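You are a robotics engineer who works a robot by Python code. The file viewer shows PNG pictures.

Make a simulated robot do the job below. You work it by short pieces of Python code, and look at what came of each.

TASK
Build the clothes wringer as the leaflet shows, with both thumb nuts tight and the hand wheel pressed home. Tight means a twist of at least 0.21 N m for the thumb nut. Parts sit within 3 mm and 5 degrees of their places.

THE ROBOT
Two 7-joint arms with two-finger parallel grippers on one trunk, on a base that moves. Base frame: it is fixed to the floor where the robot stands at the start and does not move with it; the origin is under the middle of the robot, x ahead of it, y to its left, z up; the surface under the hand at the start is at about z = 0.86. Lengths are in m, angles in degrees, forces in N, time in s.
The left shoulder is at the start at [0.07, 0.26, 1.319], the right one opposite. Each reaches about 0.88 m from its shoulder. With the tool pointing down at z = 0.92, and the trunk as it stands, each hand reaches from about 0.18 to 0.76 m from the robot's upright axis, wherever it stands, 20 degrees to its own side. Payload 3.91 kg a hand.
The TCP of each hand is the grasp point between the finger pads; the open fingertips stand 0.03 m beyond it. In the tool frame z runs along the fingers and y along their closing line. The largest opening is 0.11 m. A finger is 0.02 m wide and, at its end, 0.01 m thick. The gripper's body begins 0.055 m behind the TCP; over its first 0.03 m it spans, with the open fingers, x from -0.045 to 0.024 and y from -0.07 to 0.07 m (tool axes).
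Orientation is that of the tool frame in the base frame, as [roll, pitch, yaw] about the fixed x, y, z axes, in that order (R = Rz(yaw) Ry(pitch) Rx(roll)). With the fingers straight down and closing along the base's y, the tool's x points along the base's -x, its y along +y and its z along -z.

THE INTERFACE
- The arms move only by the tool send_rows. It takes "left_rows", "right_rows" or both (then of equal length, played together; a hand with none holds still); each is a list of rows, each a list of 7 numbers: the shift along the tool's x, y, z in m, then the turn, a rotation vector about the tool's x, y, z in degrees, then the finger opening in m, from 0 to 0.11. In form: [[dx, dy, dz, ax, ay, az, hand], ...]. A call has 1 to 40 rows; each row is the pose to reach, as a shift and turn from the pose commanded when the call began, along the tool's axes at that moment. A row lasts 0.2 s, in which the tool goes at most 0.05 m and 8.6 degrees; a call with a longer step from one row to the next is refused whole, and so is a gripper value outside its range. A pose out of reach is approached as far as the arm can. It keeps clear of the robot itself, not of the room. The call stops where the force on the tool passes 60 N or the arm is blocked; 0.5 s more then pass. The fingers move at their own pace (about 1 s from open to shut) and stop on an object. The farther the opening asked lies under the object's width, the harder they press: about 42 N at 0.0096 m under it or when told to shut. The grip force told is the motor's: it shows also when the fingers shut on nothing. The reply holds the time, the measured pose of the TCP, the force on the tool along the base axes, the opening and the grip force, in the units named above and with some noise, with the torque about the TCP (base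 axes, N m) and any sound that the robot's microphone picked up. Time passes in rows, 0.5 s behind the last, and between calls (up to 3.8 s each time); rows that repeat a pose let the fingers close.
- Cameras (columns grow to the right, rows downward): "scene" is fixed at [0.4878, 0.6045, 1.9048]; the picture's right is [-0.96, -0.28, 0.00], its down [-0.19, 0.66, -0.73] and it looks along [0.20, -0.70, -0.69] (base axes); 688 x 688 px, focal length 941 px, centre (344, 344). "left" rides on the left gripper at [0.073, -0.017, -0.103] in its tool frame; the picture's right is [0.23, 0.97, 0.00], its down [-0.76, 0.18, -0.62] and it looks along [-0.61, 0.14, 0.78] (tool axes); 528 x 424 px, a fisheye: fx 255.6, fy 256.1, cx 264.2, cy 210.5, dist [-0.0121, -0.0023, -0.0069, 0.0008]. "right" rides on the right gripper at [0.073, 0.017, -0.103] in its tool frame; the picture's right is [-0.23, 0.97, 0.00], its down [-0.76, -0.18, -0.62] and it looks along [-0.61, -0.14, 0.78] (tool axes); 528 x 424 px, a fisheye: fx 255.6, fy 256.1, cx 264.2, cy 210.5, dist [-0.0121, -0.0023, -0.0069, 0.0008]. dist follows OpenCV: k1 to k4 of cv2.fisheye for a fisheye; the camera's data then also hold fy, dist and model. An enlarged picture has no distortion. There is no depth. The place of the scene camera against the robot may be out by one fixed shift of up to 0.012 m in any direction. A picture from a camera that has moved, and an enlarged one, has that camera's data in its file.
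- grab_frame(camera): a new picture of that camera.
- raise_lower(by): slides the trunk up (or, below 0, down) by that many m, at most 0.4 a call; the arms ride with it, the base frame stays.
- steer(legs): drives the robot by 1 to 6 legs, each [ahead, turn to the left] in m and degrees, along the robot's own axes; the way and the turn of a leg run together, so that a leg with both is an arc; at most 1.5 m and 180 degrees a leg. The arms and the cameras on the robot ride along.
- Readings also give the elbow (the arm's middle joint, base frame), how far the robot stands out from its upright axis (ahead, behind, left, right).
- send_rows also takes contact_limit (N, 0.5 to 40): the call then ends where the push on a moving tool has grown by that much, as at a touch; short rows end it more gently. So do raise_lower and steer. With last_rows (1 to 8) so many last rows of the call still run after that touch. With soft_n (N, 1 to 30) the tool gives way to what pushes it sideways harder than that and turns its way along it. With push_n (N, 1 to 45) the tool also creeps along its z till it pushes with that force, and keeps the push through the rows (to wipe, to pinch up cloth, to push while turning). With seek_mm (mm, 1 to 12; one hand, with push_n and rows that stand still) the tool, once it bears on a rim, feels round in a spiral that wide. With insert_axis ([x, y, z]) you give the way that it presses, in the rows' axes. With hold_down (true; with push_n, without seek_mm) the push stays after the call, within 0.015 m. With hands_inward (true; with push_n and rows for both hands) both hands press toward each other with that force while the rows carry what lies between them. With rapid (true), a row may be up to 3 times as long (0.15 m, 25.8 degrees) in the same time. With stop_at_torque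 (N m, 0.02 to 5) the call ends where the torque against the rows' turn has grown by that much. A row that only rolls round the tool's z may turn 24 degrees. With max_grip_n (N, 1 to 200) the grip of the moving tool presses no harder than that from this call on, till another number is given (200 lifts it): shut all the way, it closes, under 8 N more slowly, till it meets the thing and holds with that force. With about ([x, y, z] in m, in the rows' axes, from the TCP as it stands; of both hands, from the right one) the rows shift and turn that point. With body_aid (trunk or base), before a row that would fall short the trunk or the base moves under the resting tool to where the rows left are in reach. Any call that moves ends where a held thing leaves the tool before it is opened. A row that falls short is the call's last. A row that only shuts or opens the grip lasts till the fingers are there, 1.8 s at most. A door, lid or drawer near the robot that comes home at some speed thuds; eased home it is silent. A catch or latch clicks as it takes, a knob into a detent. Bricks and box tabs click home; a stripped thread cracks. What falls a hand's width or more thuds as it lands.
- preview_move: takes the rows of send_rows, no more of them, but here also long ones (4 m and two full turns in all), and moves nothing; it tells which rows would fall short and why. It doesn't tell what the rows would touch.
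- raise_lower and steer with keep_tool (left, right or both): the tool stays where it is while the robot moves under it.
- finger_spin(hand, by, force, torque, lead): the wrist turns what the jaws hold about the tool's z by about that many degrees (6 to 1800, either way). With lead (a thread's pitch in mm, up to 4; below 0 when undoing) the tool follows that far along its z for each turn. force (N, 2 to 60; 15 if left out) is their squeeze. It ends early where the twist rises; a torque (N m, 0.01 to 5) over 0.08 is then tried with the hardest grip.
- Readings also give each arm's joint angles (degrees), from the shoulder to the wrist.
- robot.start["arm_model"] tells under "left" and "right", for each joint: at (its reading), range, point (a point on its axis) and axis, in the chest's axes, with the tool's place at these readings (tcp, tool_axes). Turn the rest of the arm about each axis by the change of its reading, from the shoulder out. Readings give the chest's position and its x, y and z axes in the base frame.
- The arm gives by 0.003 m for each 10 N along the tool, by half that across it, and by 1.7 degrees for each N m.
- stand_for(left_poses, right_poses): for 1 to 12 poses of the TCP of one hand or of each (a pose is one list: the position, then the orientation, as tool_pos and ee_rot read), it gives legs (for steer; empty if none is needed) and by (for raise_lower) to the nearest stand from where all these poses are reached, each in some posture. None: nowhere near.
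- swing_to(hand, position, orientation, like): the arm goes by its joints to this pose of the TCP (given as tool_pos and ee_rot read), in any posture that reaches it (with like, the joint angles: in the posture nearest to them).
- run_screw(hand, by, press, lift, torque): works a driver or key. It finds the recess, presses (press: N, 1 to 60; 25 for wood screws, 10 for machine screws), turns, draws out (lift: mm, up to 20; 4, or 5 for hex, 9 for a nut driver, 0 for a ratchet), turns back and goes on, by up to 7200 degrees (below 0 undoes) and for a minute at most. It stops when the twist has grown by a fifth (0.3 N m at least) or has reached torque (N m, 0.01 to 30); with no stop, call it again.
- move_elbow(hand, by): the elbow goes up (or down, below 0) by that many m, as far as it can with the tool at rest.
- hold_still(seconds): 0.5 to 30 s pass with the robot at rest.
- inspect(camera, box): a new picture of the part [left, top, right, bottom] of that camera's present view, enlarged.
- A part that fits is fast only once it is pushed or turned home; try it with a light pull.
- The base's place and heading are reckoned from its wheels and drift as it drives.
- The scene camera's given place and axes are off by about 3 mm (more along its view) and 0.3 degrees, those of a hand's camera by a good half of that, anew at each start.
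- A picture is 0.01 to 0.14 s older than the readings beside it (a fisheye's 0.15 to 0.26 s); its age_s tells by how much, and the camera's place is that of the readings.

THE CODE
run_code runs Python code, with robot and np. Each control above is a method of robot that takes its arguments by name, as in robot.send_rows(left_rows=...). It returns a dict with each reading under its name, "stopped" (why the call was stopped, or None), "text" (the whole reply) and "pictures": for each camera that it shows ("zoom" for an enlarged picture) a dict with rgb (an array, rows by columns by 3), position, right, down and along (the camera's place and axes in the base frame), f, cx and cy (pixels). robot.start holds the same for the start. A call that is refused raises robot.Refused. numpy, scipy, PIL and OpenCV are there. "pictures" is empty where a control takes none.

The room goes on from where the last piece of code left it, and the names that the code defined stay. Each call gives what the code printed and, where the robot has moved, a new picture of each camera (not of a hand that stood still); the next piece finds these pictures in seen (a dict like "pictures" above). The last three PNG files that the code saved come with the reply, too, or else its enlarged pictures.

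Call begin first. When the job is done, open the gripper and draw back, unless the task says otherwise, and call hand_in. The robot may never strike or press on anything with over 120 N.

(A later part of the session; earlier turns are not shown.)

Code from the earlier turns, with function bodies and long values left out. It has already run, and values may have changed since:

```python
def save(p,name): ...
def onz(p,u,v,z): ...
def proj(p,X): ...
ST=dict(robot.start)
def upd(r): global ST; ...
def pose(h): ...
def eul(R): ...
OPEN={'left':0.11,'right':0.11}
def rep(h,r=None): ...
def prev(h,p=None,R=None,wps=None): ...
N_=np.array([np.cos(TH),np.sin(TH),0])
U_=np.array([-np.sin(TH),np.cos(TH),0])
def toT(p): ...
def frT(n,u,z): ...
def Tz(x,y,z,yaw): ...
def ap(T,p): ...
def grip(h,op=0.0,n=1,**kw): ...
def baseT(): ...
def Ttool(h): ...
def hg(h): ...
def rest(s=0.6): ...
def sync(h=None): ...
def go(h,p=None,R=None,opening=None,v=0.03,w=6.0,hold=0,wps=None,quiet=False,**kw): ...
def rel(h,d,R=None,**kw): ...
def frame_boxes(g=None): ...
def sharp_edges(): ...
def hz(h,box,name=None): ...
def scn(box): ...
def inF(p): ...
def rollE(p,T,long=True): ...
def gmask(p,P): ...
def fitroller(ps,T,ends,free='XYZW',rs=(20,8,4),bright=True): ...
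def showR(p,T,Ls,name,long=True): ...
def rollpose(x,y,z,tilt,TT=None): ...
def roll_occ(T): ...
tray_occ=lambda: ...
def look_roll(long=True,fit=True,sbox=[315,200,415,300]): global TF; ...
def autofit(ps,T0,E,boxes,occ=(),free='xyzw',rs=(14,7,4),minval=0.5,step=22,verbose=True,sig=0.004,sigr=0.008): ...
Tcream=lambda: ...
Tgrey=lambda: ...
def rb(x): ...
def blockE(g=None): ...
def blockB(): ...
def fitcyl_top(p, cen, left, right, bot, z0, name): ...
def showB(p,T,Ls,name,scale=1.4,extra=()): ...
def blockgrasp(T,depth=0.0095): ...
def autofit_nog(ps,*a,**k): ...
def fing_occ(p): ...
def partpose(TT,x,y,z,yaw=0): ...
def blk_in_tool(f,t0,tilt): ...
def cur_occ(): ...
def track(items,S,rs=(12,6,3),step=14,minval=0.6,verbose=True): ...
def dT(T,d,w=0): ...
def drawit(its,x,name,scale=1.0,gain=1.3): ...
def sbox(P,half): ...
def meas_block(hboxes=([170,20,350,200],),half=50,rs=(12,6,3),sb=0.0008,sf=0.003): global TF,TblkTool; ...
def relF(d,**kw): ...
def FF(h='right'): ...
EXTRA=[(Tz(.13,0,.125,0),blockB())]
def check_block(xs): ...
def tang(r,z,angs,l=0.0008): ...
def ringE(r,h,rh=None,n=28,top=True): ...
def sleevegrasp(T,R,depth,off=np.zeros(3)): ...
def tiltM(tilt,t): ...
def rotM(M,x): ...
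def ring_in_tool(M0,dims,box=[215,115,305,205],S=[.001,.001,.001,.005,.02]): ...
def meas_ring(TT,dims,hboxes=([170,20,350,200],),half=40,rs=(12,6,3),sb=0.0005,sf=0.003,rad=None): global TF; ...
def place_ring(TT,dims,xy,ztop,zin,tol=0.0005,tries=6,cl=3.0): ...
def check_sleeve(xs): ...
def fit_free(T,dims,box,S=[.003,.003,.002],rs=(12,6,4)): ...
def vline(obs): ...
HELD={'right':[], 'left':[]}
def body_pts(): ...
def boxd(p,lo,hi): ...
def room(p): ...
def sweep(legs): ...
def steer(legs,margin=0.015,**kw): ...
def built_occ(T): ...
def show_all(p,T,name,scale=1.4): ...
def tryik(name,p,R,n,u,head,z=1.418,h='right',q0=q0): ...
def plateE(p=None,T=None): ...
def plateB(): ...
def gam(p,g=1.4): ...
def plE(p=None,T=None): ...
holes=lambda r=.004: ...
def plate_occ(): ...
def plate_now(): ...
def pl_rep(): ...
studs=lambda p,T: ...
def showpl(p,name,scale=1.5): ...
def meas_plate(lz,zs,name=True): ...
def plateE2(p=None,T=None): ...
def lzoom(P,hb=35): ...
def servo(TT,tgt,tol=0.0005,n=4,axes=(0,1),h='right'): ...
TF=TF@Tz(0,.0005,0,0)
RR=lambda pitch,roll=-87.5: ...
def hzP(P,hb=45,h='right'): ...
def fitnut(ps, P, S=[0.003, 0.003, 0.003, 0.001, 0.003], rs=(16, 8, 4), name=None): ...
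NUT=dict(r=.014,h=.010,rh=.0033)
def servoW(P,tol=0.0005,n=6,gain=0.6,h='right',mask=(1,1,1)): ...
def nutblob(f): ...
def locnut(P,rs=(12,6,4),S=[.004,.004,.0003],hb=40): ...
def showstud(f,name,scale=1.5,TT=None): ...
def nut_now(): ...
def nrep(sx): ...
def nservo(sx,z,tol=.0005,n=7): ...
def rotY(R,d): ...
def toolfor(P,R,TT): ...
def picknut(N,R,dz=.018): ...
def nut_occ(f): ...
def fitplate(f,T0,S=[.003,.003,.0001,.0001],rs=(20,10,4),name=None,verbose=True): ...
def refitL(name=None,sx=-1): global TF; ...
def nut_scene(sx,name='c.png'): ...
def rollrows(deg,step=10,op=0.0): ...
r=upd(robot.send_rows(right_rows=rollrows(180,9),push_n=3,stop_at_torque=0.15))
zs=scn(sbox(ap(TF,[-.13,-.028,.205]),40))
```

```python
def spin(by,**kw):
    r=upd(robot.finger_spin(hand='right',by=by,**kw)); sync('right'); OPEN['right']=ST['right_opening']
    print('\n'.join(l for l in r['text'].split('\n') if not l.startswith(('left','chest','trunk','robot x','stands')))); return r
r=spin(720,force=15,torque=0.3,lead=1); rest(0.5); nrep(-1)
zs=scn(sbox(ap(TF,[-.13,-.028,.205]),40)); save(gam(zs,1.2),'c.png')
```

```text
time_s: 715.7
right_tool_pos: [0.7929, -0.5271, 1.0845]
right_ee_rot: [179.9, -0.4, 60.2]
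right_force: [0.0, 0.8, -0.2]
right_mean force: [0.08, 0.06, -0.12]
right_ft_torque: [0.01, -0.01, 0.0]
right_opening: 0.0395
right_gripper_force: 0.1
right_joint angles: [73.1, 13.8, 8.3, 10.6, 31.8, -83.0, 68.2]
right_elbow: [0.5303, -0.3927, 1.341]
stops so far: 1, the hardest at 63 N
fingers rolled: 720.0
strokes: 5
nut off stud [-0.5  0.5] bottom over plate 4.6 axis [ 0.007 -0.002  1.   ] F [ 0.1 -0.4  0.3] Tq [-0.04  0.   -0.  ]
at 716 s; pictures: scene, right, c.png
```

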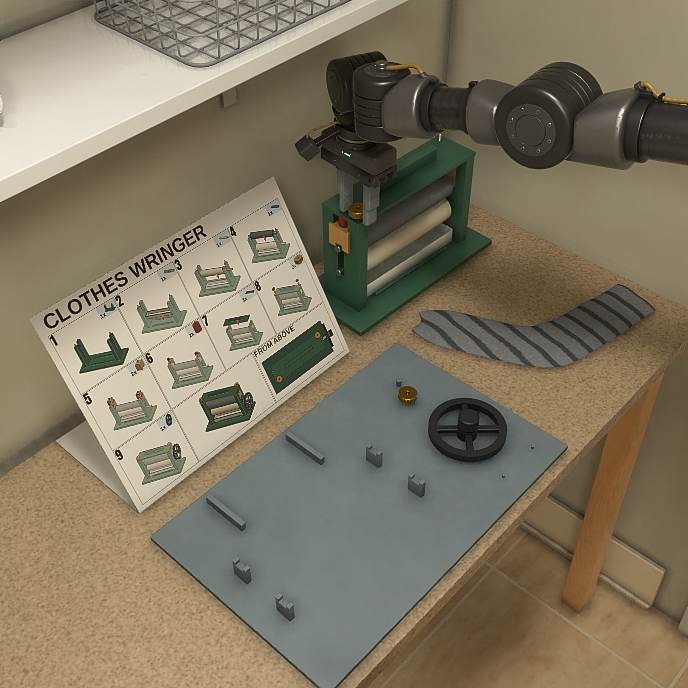

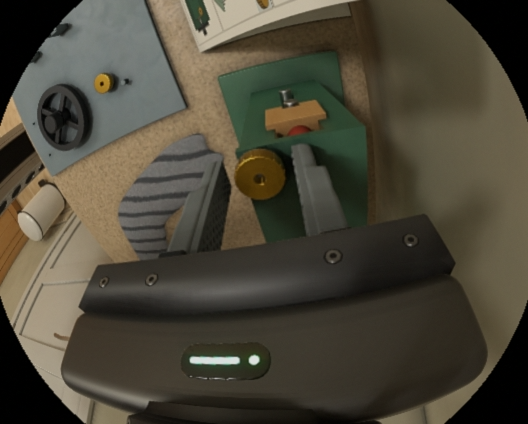

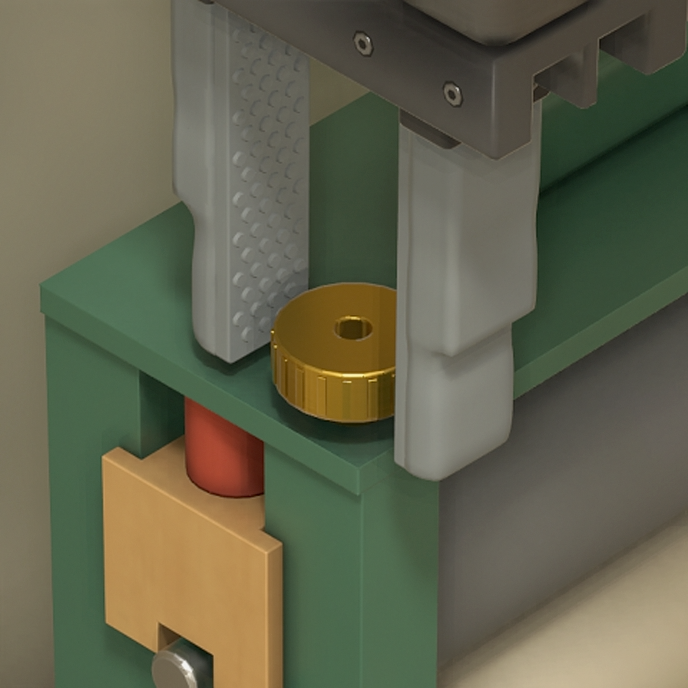

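```python
rel('right',[0,0,.003],quiet=True); rest(0.5); nrep(-1)
r=spin(720,force=15,torque=0.3,lead=1); rest(0.5); nrep(-1)
zs=scn(sbox(ap(TF,[-.13,-.028,.205]),40)); save(gam(zs,1.2),'c.png')
```

```text
nut off stud [0.1 0.1] bottom over plate 11.9 axis [ 0.007 -0.002  1.   ] F [ 0.3  0.7 -0.5] Tq [0.01 0.   0.04]
time_s: 765.6
right_tool_pos: [0.7935, -0.5267, 1.0867]
right_ee_rot: [179.7, -0.4, 59.7]
right_force: [0.0, -0.2, 0.0]
right_mean force: [-0.02, 0.27, 0.02]
right_ft_torque: [0.03, 0.0, 0.01]
right_opening: 0.0398
right_gripper_force: 0.1
right_joint angles: [73.3, 13.8, 8.7, 10.3, 33.0, -82.5, 67.3]
right_elbow: [0.5294, -0.3908, 1.3416]
stops so far: 1, the hardest at 63 N
fingers rolled: 720.0
strokes: 5
nut off stud [-1.2  1. ] bottom over plate 6.7 axis [ 0.009 -0.007  1.   ] F [-0.2 -0.5  0.2] Tq [ 0.06  0.01 -0.03]
at 766 s; pictures: scene, c.png
```

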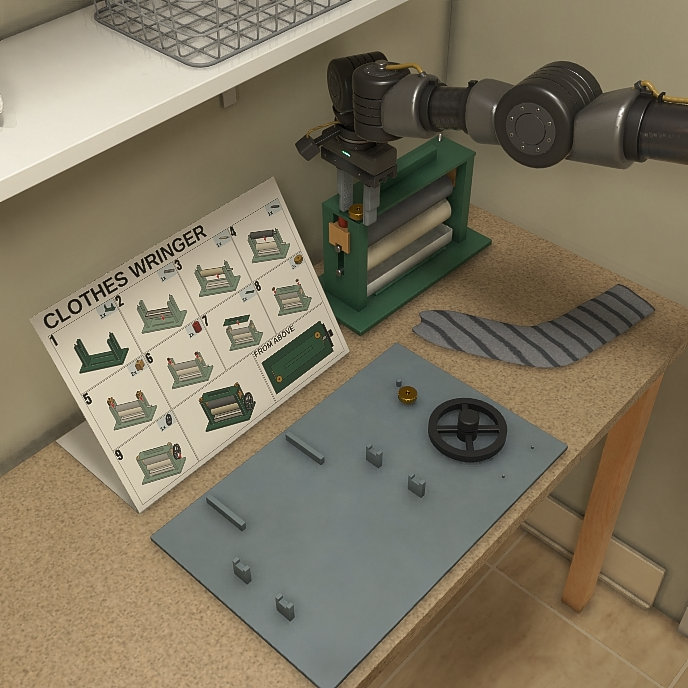

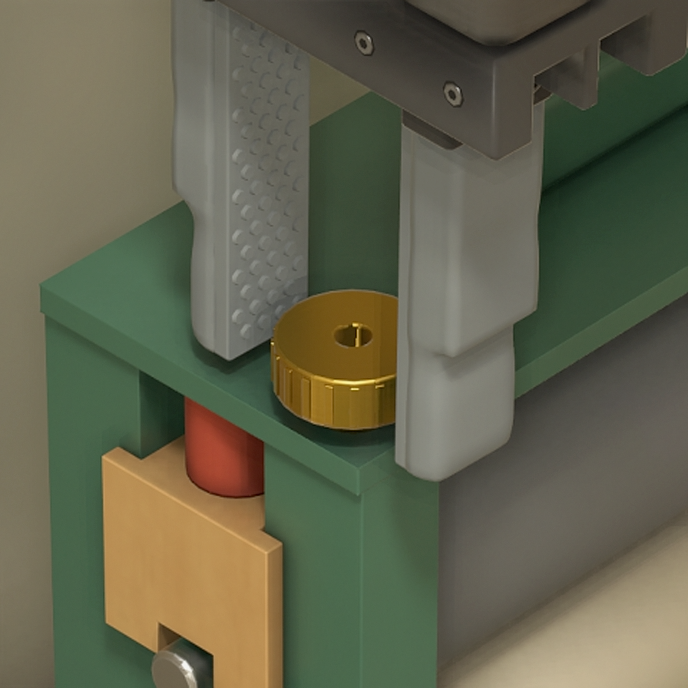

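```python
def nut_height(sx,zs,z0,name='c.png'):
    T0=TF@Tz(sx*.13,sx*.028,z0,0)
    it=dict(p=zs,T=lambda x:dT(T0,TF[:3,:3]@x),E=ringE(**NUT),minlen=2,occ=lambda x:[fing_occ(dict(op=ST['right_opening']-.003,T=Ttool('right')))])
    x=track([it],[.0002,.0002,.004],rs=(14,7,3),verbose=False); print('  rim bottom over plate',round((z0+x[2]-.191)*1000,1),(x[:2]*1000).round(1))
    if name: drawit([it],x,name,1.2,1.2)
nut_height(-1,zs,.197,'b.png')
rel('right',[0,0,.001],quiet=True); rest(0.5); nrep(-1)
r=spin(540,force=15,torque=0.3,lead=1); rest(0.5); nrep(-1)
zs=scn(sbox(ap(TF,[-.13,-.028,.205]),40)); nut_height(-1,zs,.196)
```

```text
rim bottom over plate 5.9 [ 0.1 -0.2]
nut off stud [-0.4  0.1] bottom over plate 8.3 axis [ 0.009 -0.007  1.   ] F [ 0.6 -0.2 -1.6] Tq [-0.01  0.   -0.01]
time_s: 811.4
right_tool_pos: [0.7931, -0.5268, 1.086]
right_ee_rot: [179.9, -1.0, 60.0]
right_force: [-0.1, 0.0, -0.5]
right_mean force: [0.01, 0.12, 0.02]
right_ft_torque: [-0.02, -0.01, -0.01]
right_opening: 0.0427
right_gripper_force: 0.0
right_joint angles: [72.5, 13.9, 8.9, 11.7, 31.6, -83.3, 68.2]
right_elbow: [0.5275, -0.3938, 1.3369]
stops so far: 1, the hardest at 63 N
fingers rolled: 540.0
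strokes: 4
nut off stud [-1.3  0.5] bottom over plate 5.9 axis [ 0.017 -0.002  1.   ] F [ 0.9 -0.6 -0.5] Tq [-0.   -0.04 -0.01]
  rim bottom over plate 5.9 [ 0.1 -0.1]
at 812 s; pictures: scene, b.png, c.png
```

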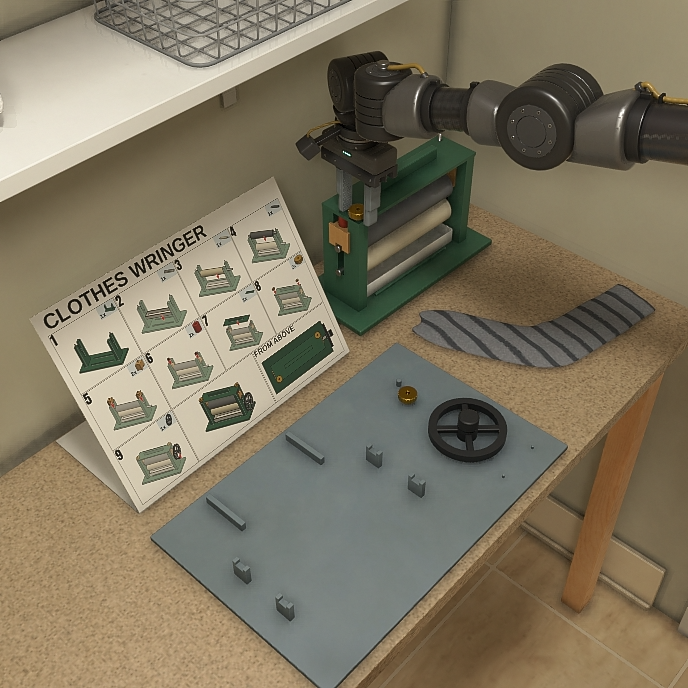

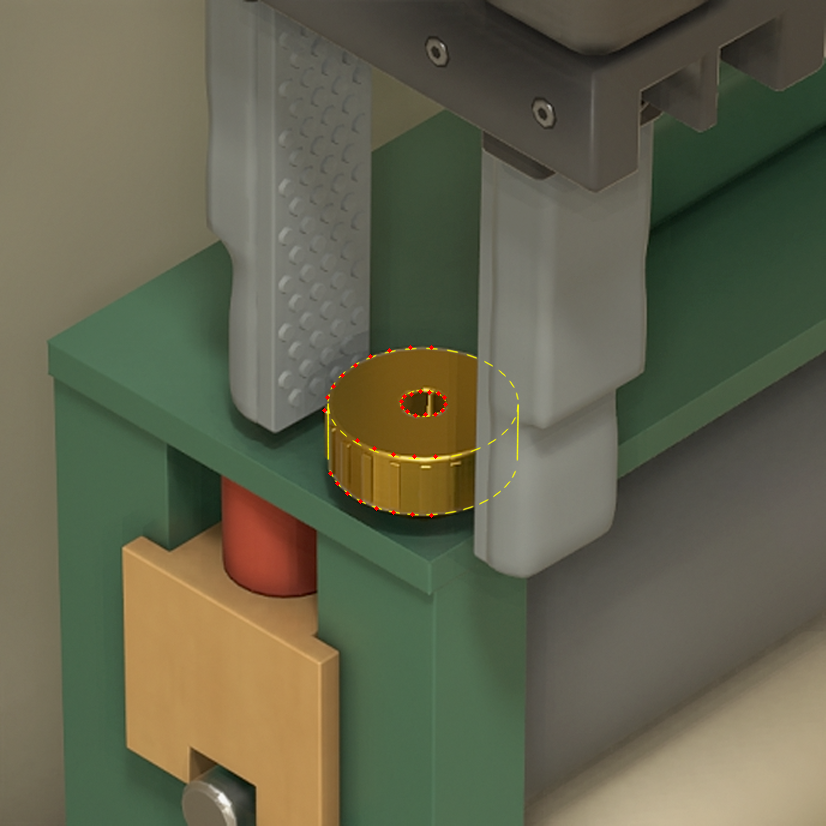

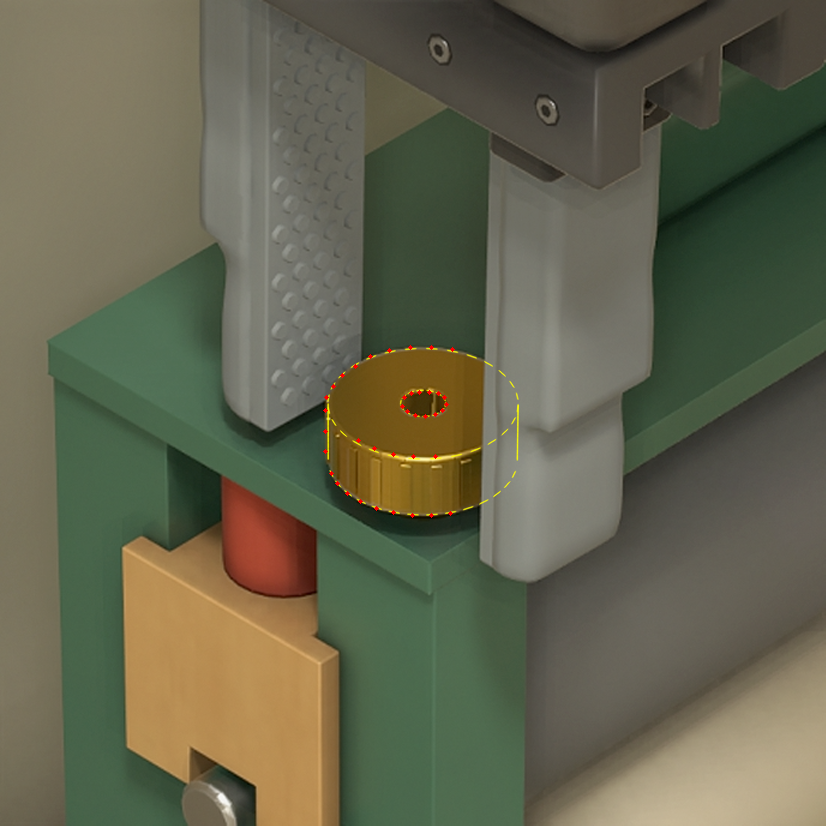

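```python
go('right',ap(TF,[-.13,-.028,.197+.0278+.001]),RR(0,0),opening=0.042,w=12,quiet=True)
go('right',None,RR(0),w=12,quiet=True); rest(0.6)
print(ST['right_joint angles'])
def centre_on(sx,zrim=.197,tol=.0007):
    for i in range(6):
        N=ap(TF,[sx*.13,sx*.028,zrim+.01]); f=hzP(N,40); T0=Tz(*(N-[0,0,.01]),0)
        it=dict(p=f,T=lambda x:dT(T0,x),E=ringE(**NUT),minlen=2,occ=lambda x:[fing_occ(f)])
        x=track([it],[.003,.003,.002],rs=(24,12,6,3),verbose=False); drawit([it],x,'a.png',1.3,1.2)
        e=ap(np.linalg.inv(f['T']),N+x); print((e*1000).round(1),end=' ')
        e[2]-=.0185
        if np.abs(e[:2]).max()<tol and abs(e[2])<.0015: break
        rel('right',pose('right')[1]@e*0.5,quiet=True); rest(0.5)
    print()
centre_on(-1)
grip('right',0.0,2,max_grip_n=200); rest(0.8); print(ST['right_gripper_force'],ST['right_force'],ST['right_ft_torque'])
```

```text
[70.0, 20.8, 5.6, 15.4, -30.0, -86.0, -57.1]
[-0.   0.8 21. ] [-0.6 -0.6 19.3] 
right t 818.9 pos [0.7915, -0.5281, 1.0873] rot [-179.7, 0.4, -118.5] F [0.3, -0.6, -0.3] T [0.0, -0.02, 0.01] op 0.0262 gf 42.4 stop None
   >> right joints allow a turn about the tool's z of: [280.0, -110.0] | stops so far: 1, the hardest at 63 N
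41.6 [0.5, -0.5, 1.0] [0.02, -0.05, 0.05]
at 820 s; pictures: scene, right, a.png
```

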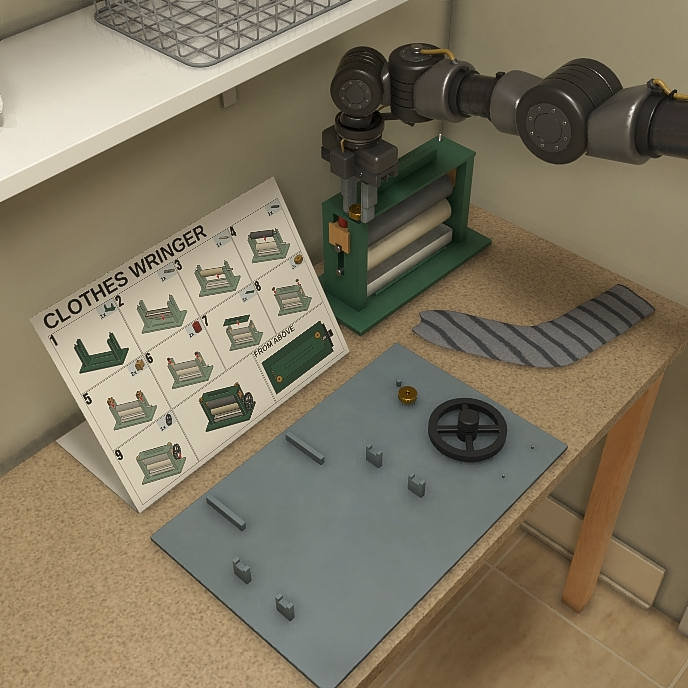

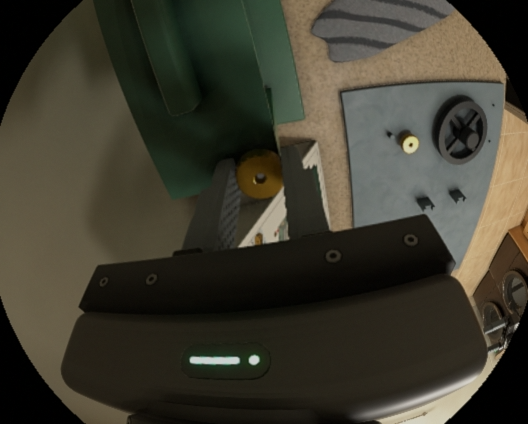

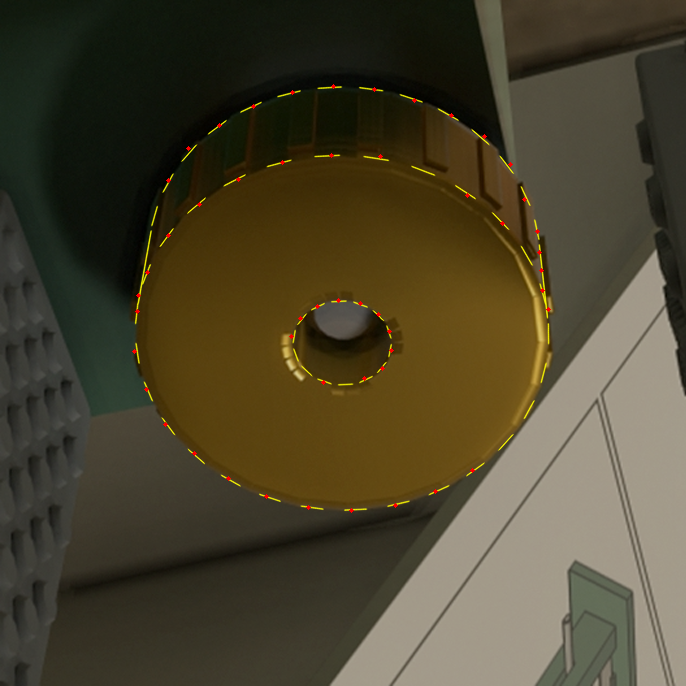

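```python
def tz(n=3):
    v=[]
    for i in range(n):
        rest(0.5); v.append(ST['right_ft_torque'][2])
    return float(np.mean(v))
def sounds(r): return [l for l in r['text'].split('\n') if any(k in l.lower() for k in('sound','crack','click','thud','heard'))]
k0=hz('right',[225,135,295,205]); t0_=tz(); print('start',round(t0_,3))
def tighten(target=0.30,step=2,nmax=10):
    for i in range(nmax):
        r=upd(robot.send_rows(right_rows=[[0,0,0,0,0,step/2,0],[0,0,0,0,0,step,0]],stop_at_torque=0.25)); t1=ST['right_ft_torque'][2]; t=tz(2)
        print(i,'yaw',round(eul(pose('right')[1])[2],1),'Tz',t1,round(t,3),'F',ST['right_force'],r['stopped'],sounds(r))
        if t>=target: break
    sync('right')
tighten()
k1=hz('right',[225,135,295,205]); save(np.hstack([gam(k0,1.7)['rgb'],gam(k1,1.7)['rgb']]),'a.png')
```

```text
start 0.027
0 yaw -118.9 Tz 0.02 -0.01 F [1.2, -2.6, 0.1] stopped in row 2 (right hand): the torque grew by the amount asked; the commanded pose is now the measured one []
1 yaw -119.1 Tz -0.01 0.01 F [0.1, -2.6, -0.9] stopped in row 2 (right hand): the torque grew by the amount asked; the commanded pose is now the measured one []
2 yaw -119.7 Tz 0.03 0.035 F [-0.4, 0.6, 0.7] stopped in row 2 (right hand): the torque grew by the amount asked; the commanded pose is now the measured one []
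3 yaw -120.0 Tz 0.07 0.06 F [3.6, 0.6, 0.4] stopped in row 2 (right hand): the torque grew by the amount asked; the commanded pose is now the measured one []
4 yaw -121.9 Tz 0.18 0.095 F [2.7, 0.6, 0.3] None []
5 yaw -124.0 Tz 0.29 0.13 F [1.5, 1.4, 0.8] None []
6 yaw -125.9 Tz 0.3 0.155 F [1.4, 0.8, -0.2] None []
7 yaw -128.0 Tz 0.32 0.115 F [1.8, 2.0, 0.3] None []
8 yaw -129.9 Tz 0.27 0.095 F [4.3, -1.9, 0.9] None []
9 yaw -131.8 Tz 0.32 0.145 F [2.3, 0.7, 0.2] None []
at 839 s; pictures: scene, right, a.png
```

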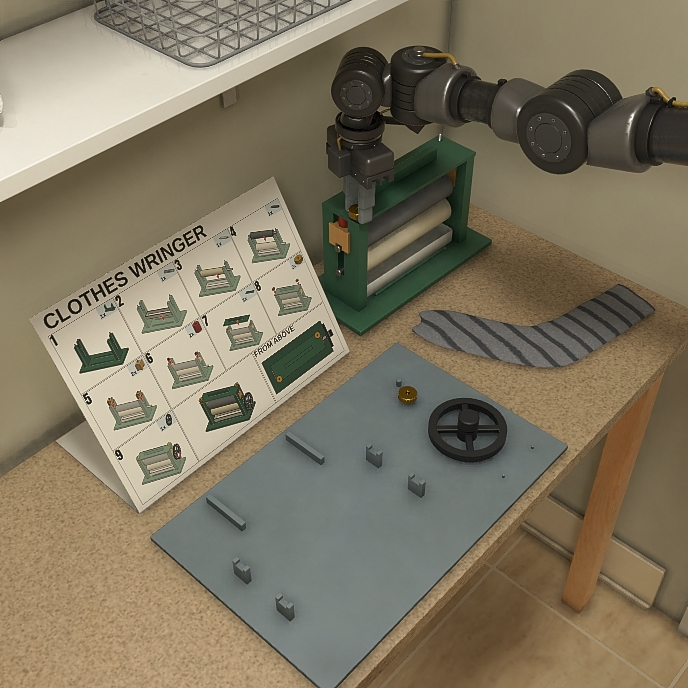

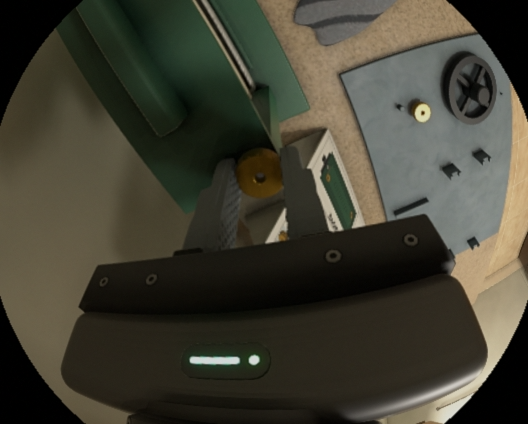

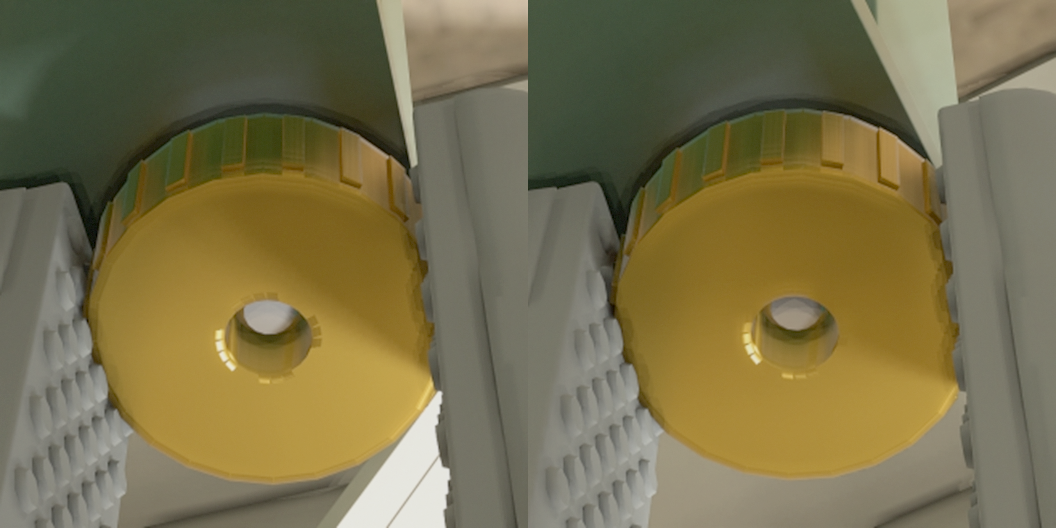

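```python
grip('right',0.044,1); HELD['right']=[]
rel('right',[0,0,.03],v=0.01,quiet=True); go('right',None,RR(0),quiet=True); rest(0.5)
zs=scn(sbox(ap(TF,[-.13,-.028,.205]),40)); nut_height(-1,zs,.197)
pl_=robot.grab_frame(camera='left')['pictures']['left']; c=proj(pl_,ap(TF,[-.13,-.028,.195])); print(c,inF(pl_['position']))
q0=np.array(ST['right_joint angles']); (n0,u0),h0=baseT(); print(n0,u0,h0)
for n,u,hd in((n0,u0,h0),(.15,.065,-4.4),(.17,.07,-4.4),(.19,.08,-4.4),(.21,.085,-4.4),(.2,.05,-10),(.22,.05,-12)):
    for yaw in(-87,0,60):
        tryik('studR %d'%yaw,ap(TF,[.13,.028,.235]),RR(0,yaw),round(n,3),round(u,3),hd,q0=q0)
```

```text
right t 840.0 pos [0.7908, -0.5266, 1.0878] rot [-179.5, 0.4, -131.8] F [0.9, 0.6, 0.4] T [0.0, -0.03, -0.01] op 0.0439 gf 0.2 stop None
   >> right joints allow a turn about the tool's z of: [270.0, -130.0] | stops so far: 1, the hardest at 63 N
  rim bottom over plate 5.9 [ 0.1 -0.1]
[  5.9732 186.5143] [-0.7482 -0.6787  0.1587]
0.11637867047258524 0.05091272001212879 -4.4
studR -87 (np.float64(0.116), np.float64(0.051), -4.4, 1.418) [  73.   40.   11.    5.   -1.  -80. -104.] e 0.0689 elb [ 0.62 -0.28  1.31] clr [0.09 0.13 0.18 0.32]
studR 0 (np.float64(0.116), np.float64(0.051), -4.4, 1.418) [ 73.  40.  11.   5.  -1. -80. -17.] e 0.0689 elb [ 0.62 -0.28  1.31] clr [0.09 0.13 0.18 0.32]
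studR 60 (np.float64(0.116), np.float64(0.051), -4.4, 1.418) [ 62.  38.  18.  25.  -0. -90.  43.] e 0.0658 elb [ 0.63 -0.29  1.36] clr [0.08 0.13 0.16 0.32]
studR -87 (0.15, 0.065, -4.4, 1.418) [  61.   39.   19.   25.   -0.  -91. -106.] e 0.0391 elb [ 0.66 -0.28  1.36] clr [0.09 0.1  0.15 0.32]
studR 0 (0.15, 0.065, -4.4, 1.418) [ 61.  39.  19.  25.  -0. -91. -19.] e 0.0391 elb [ 0.66 -0.28  1.36] clr [0.09 0.1  0.15 0.32]
studR 60 (0.15, 0.065, -4.4, 1.418) [ 72.  41.  12.   5.  -1. -81.  41.] e 0.0419 elb [ 0.65 -0.28  1.3 ] clr [0.09 0.1  0.16 0.32]
studR -87 (0.17, 0.07, -4.4, 1.418) [  61.   39.   19.   25.   -0.  -91. -107.] e 0.0227 elb [ 0.68 -0.28  1.36] clr [0.09 0.08 0.14 0.32]
studR 0 (0.17, 0.07, -4.4, 1.418) [ 61.  39.  20.  26.   0. -92. -20.] e 0.0224 elb [ 0.68 -0.28  1.36] clr [0.09 0.08 0.14 0.32]
studR 60 (0.17, 0.07, -4.4, 1.418) [ 61.  39.  19.  25.  -0. -91.  40.] e 0.0227 elb [ 0.68 -0.28  1.36] clr [0.09 0.08 0.14 0.32]
studR -87 (0.19, 0.08, -4.4, 1.418) [  69.   41.   14.   10.    0.  -84. -108.] e 0.0047 elb [ 0.7  -0.27  1.35] clr [0.09 0.06 0.13 0.32]
studR 0 (0.19, 0.08, -4.4, 1.418) [ 69.  41.  14.  10.   0. -84. -21.] e 0.0048 elb [ 0.7  -0.27  1.35] clr [0.09 0.06 0.13 0.32]
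studR 60 (0.19, 0.08, -4.4, 1.418) [ 69.  41.  14.  10.   0. -84.  39.] e 0.0047 elb [ 0.7  -0.27  1.35] clr [0.09 0.06 0.13 0.32]
studR -87 (0.21, 0.085, -4.4, 1.418) [ 66.  45.  15.  13. -32. -85. -81.] e 0.0 elb [ 0.71 -0.29  1.34] clr [0.08 0.06 0.15 0.32]
studR 0 (0.21, 0.085, -4.4, 1.418) [ 60.  43.  22.  23. -25. -92.  -0.] e 0.0 elb [ 0.7  -0.29  1.31] clr [0.09 0.06 0.16 0.32]
studR 60 (0.21, 0.085, -4.4, 1.418) [ 57.  40.  23.  30.  -3. -96.  40.] e 0.0001 elb [ 0.7  -0.27  1.29] clr [0.09 0.06 0.15 0.32]
studR -87 (0.2, 0.05, -10, 1.418) [  71.   32.   10.   10.    0.  -84. -105.] e 0.0018 elb [ 0.69 -0.29  1.35] clr [0.09 0.06 0.14 0.32]
studR 0 (0.2, 0.05, -10, 1.418) [ 71.  32.  10.  10.   0. -84. -18.] e 0.0018 elb [ 0.69 -0.29  1.35] clr [0.09 0.06 0.14 0.32]
studR 60 (0.2, 0.05, -10, 1.418) [ 71.  32.  10.  10.   0. -84.  42.] e 0.0017 elb [ 0.69 -0.29  1.35] clr [0.09 0.06 0.14 0.32]
studR -87 (0.22, 0.05, -12, 1.418) [ 70.  34.   9.  13. -32. -85. -76.] e 0.0001 elb [ 0.7  -0.32  1.34] clr [0.07 0.06 0.17 0.32]
studR 0 (0.22, 0.05, -12, 1.418) [ 63.  30.  16.  27. -18. -94.  -1.] e 0.0001 elb [ 0.69 -0.3   1.3 ] clr [0.09 0.06 0.17 0.32]
studR 60 (0.22, 0.05, -12, 1.418) [ 62.  28.  13.  30.   7. -95.  37.] e 0.0 elb [ 0.69 -0.29  1.29] clr [0.09 0.06 0.16 0.32]
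at 843 s; pictures: scene, right, c.png
```

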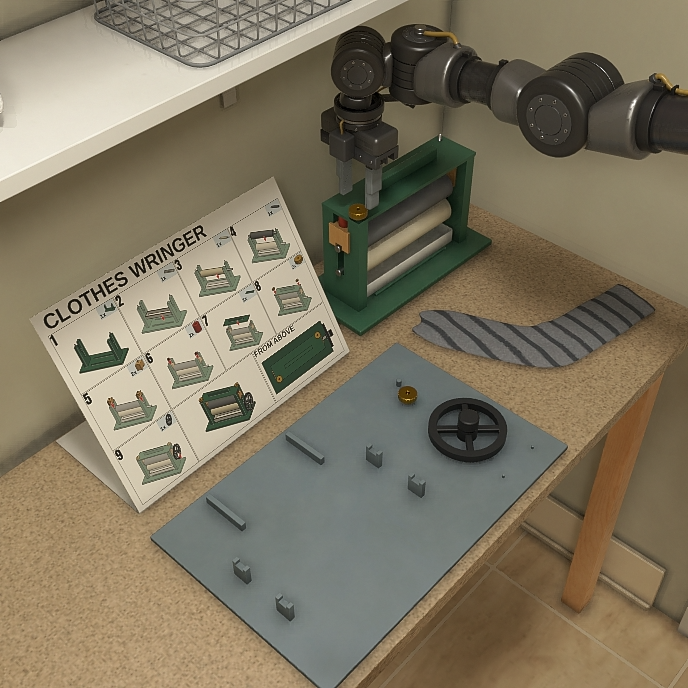

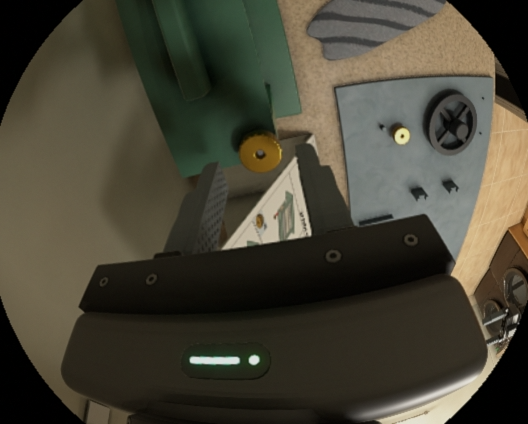

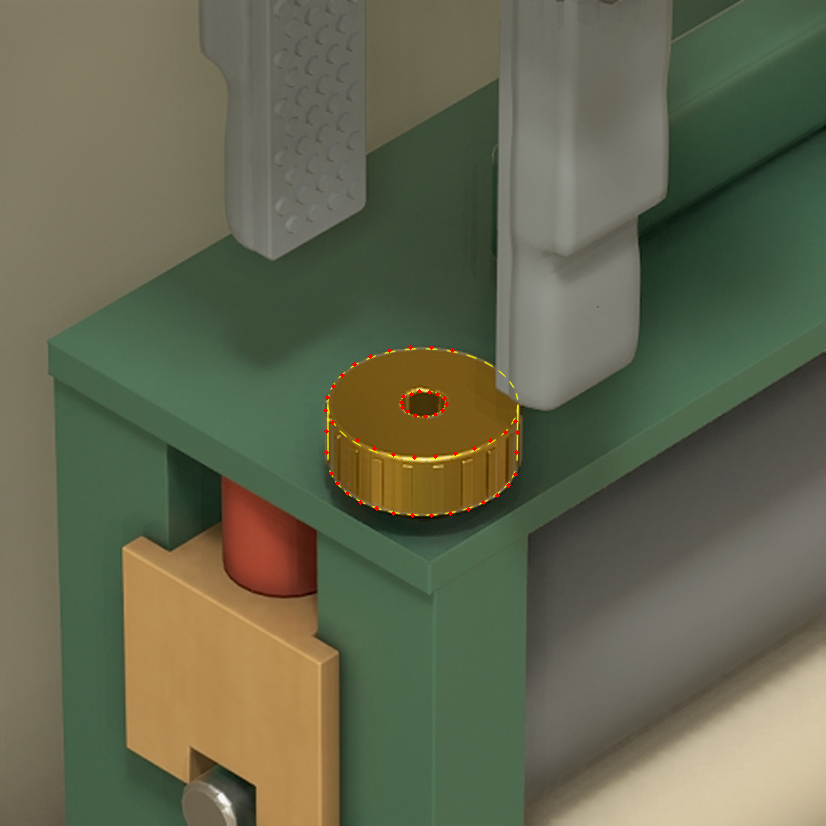

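```python
nutL_ref=zs
EXTRA.append((Tz(-.13,-.028,.191,0),[((-.014,-.014,0),(.014,.014,.016))]))
N2=frT(.751,-.0195,.8842)
W=[(frT(.88,-.11,1.125),RR(12)),(frT(.82,-.11,1.10),RR(20)),(frT(.78,-.04,1.0),RR(8)),(N2+[0,0,.055],RR(0))]
r=prev('right',wps=W+[(N2+[0,0,.018],RR(0))])
if 'every' in r['text']:
    go('right',wps=W,v=0.028,opening=0.045); rest(0.7); print(ST['right_joint angles'])
    N2=locnut(N2); w3=hz('right',[320,30,500,210]); save(gam(w3,1.6),'c.png')
```

```text
every row is in reach
right t 846.6 pos [0.6644, -0.3522, 0.9396] rot [179.9, 0.2, -119.1] F [-0.6, 0.0, 0.6] T [0.01, 0.0, 0.01] op 0.045 gf 0.1 stop None
   >> right joints allow a turn about the tool's z of: [40.0, -160.0] | stops so far: 1, the hardest at 63 N
[24.5, 1.9, 5.3, 78.5, -1.0, -103.1, -69.9]
x [-0.1  0.   0.3] sd [0.1 0.1 0.2] [(49, 35)]
nut [ 0.7519 -0.0185  0.8842] [ 0.7518 -0.0186  0.8845] in tool [-3.9 -0.2 55.1]
at 847 s; pictures: scene, right, a.png, c.png
```

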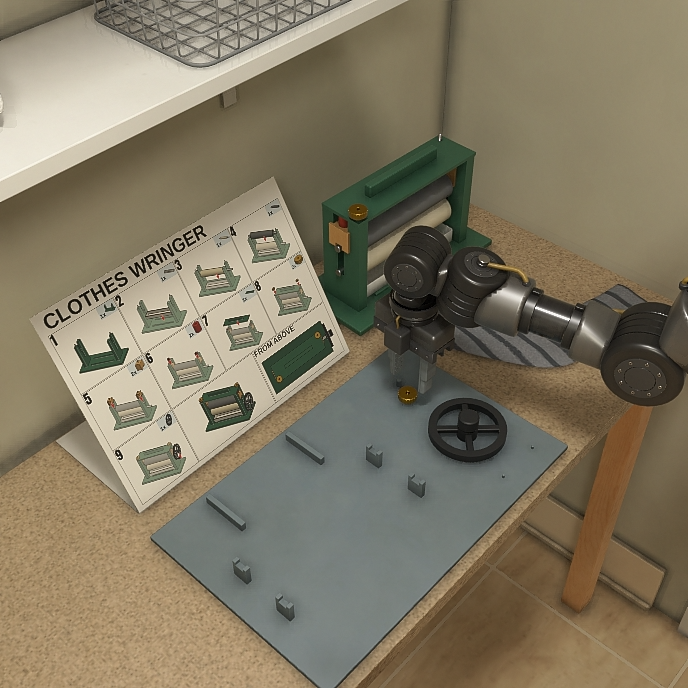

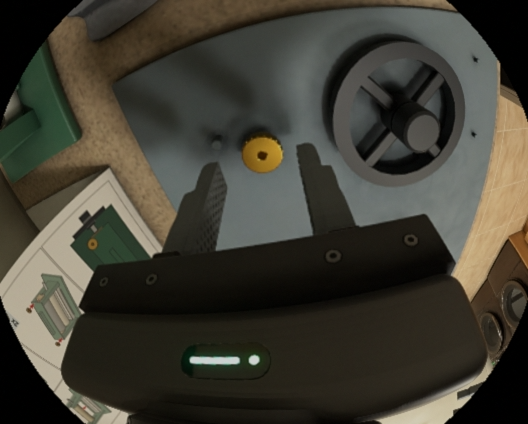

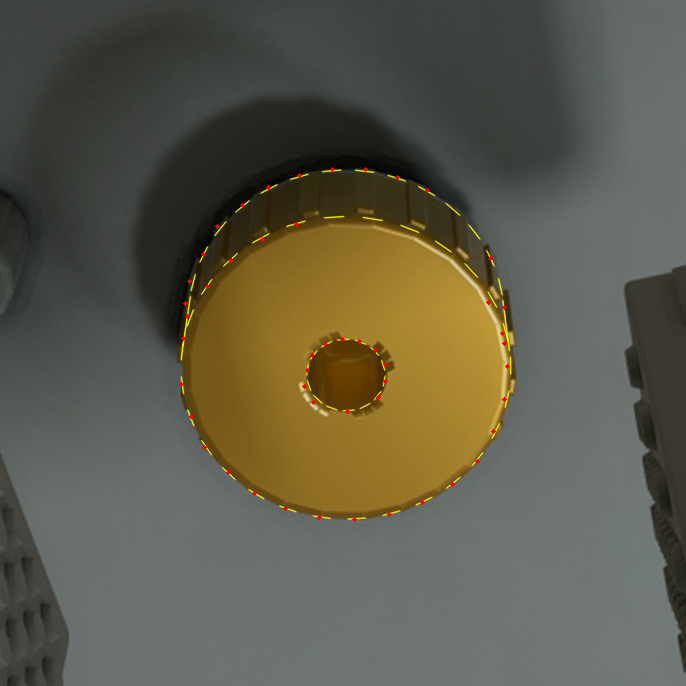

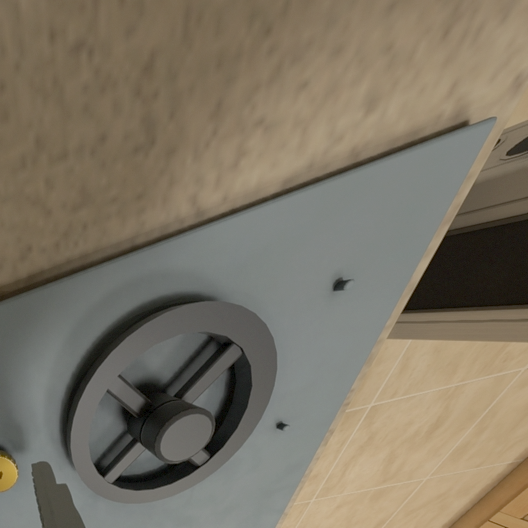

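```python
g_=hg('right'); pg_=onz(g_,217,143,.878); d=pg_-N2; print(toT(pg_),np.array([d@N_,d@U_]).round(4))
for roll in(-87,-60,-50,-120,-130):
    print(roll,(RR(0,roll).T@d).round(4))
r=prev('right',wps=[(N2+[0,0,.055],RR(0,-130)),(N2+[0,0,.018],RR(0,-130))])
r=prev('right',wps=[(N2+[0,0,.055],RR(0,-55)),(N2+[0,0,.018],RR(0,-55))])
```

```text
[ 0.7804 -0.0346  0.878 ] [ 0.0286 -0.0161]
-87 [ 0.0145 -0.0294  0.0065]
-60 [-0.0004 -0.0328  0.0065]
-50 [-0.0061 -0.0322  0.0065]
-120 [ 0.0282 -0.0167  0.0065]
-130 [ 0.0307 -0.0116  0.0065]
every row is in reach
every row is in reach
at 847 s; pictures: scene
```

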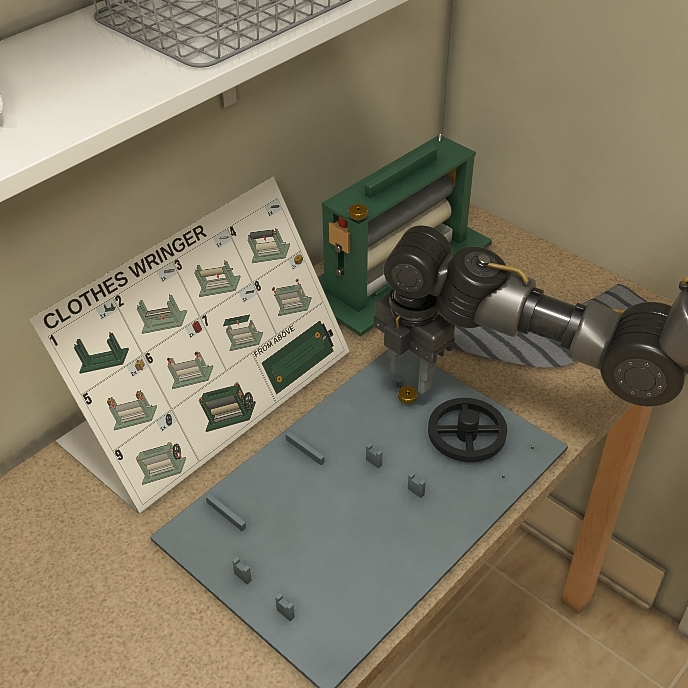

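```python
go('right',N2+[0,0,.05],RR(0,-112),opening=0.04,quiet=True); rest(0.5)
w4=hg('right')
TTn=picknut(np.r_[N2[:2],.8842],RR(0,-112))
```

```text
x [-0.1 -0.1  0.4] sd [0.1 0.1 0.2] [(51, 35)]
nut [ 0.7524 -0.0187  0.8842] [ 0.7523 -0.0188  0.8846] in tool [-0.1 -0.5 18.7]
[-0.1 -0.5  1.1] [-0.1 -0.5  1. ] right t 853.6 pos [0.6665, -0.3488, 0.903] rot [179.8, -0.1, -94.4] F [-0.8, 0.2, 0.8] T [0.04, -0.01, 0.0] op 0.0252 gf 23.6 stop None
   >> right joints allow a turn about the tool's z of: [350.0, -160.0] | stops so far: 1, the hardest at 63 N
right t 855.5 pos [0.6655, -0.3481, 0.9413] rot [179.8, -0.1, -94.4] F [-0.7, 0.4, -0.3] T [-0.01, -0.02, -0.03] op 0.0252 gf 23.2 stop None
   >> right joints allow a turn about the tool's z of: [70.0, -140.0] | stops so far: 1, the hardest at 63 N
x [ 0.2 -0.2  0.  -0.2  3.8] sd [0.2 0.1 0.2 4.4 4.9] [(38, 37)]
in tool [ 0.0002 -0.0002  0.028 ] axis [-0.0038 -0.0002 -1.    ]
at 856 s; pictures: scene, right, a.png
```

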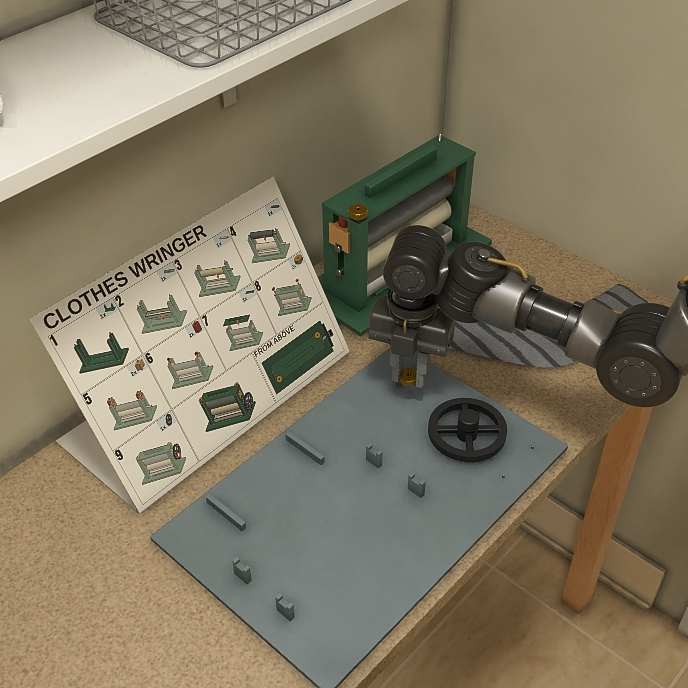

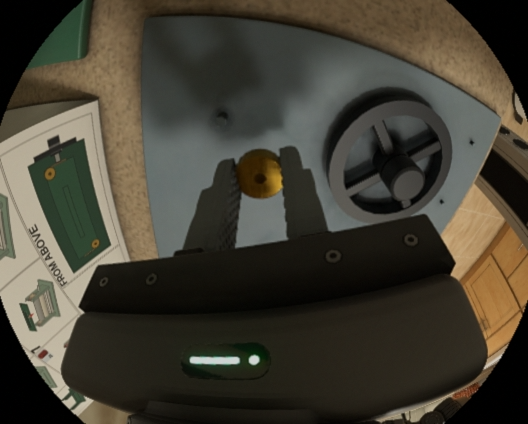

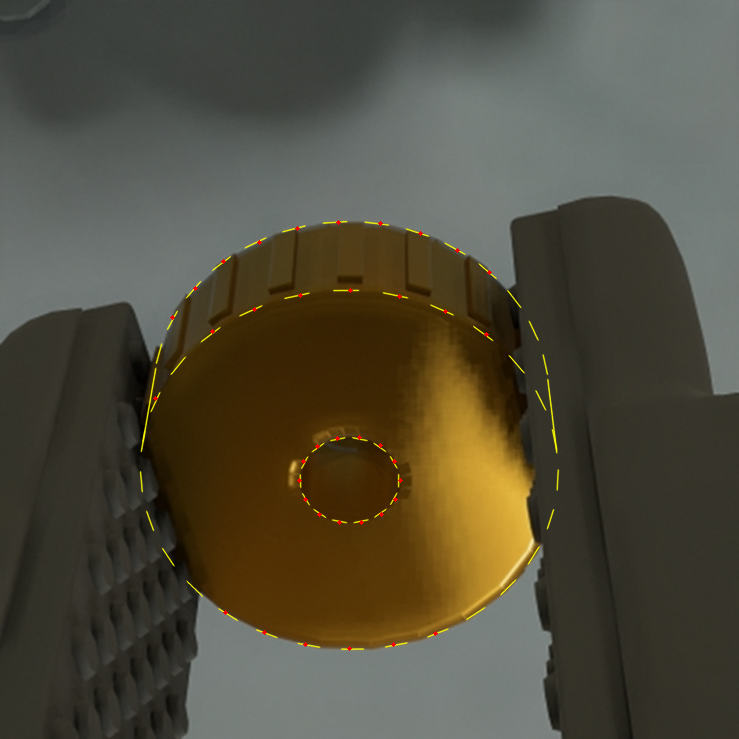

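```python
TTn[:3,:3]=np.diag([1.,-1,-1]); HELD['right']=[((0,0,.025),.015)]
go('right',frT(.76,-.07,1.02),RR(14),quiet=True); print(ST['right_joint angles'])
steer([[0,-20]])
print(toT(pose('right')[0]))
n0=baseT()[0][0]
r=prev('right',frT(n0+.59,-.33,1.11),RR(26))
if 'every' in r['text']:
    go('right',frT(n0+.59,-.33,1.11),RR(26),quiet=True); print(ST['right_joint angles'])
    steer([[.272-n0,0]])
    print(toT(pose('right')[0]))
    f1=hz('right',[20,0,300,280])
    TF1,Ls=autofit([f1],TF,sharp_edges(),frame_boxes(),built_occ(TF),free='xyw',rs=(14,7,4),sig=0.008,sigr=0.02)
    show_all(f1,TF1,'a.png',1.5); print((np.linalg.inv(TF)@TF1).round(4))
```

```text
[20.2, 4.8, 8.7, 99.1, -5.4, -106.4, -70.0]
sweep {'frame': 0.114, 'rwall': 0.175, 'bwall': 0.273, 'shelf': 0.195, 'table': 0.112, 'parts': 0.07, 'leaflet': 0.128}
(array([0.1166, 0.0538]), -25.0) None [0.599, 0.284, 0.561, 0.427]
[ 0.6774 -0.2884  1.0198]
every row is in reach
[28.9, -1.6, 27.0, 105.9, -10.8, -107.6, -102.5]
sweep {'frame': 0.024, 'rwall': 0.108, 'bwall': 0.186, 'shelf': 0.173, 'table': 0.122, 'parts': 0.083, 'leaflet': 0.169}
(array([0.2726, 0.0576]), -24.8) None [0.614, 0.284, 0.561, 0.49]
[ 0.8601 -0.324   1.1095]
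pose [ 0.7518 -0.6528  0.8612] [  -0.      0.   -118.77] shift [-2.6  1.5 -0.9] sd [ 2.1  1.9 18.8] n 8 inl 8 med 0.22
[[ 1.      0.0009  0.     -0.    ]
 [-0.0009  1.     -0.     -0.003 ]
 [-0.      0.      1.     -0.    ]
 [ 0.      0.      0.      1.    ]]
at 864 s; pictures: scene, right, left, a.png
```

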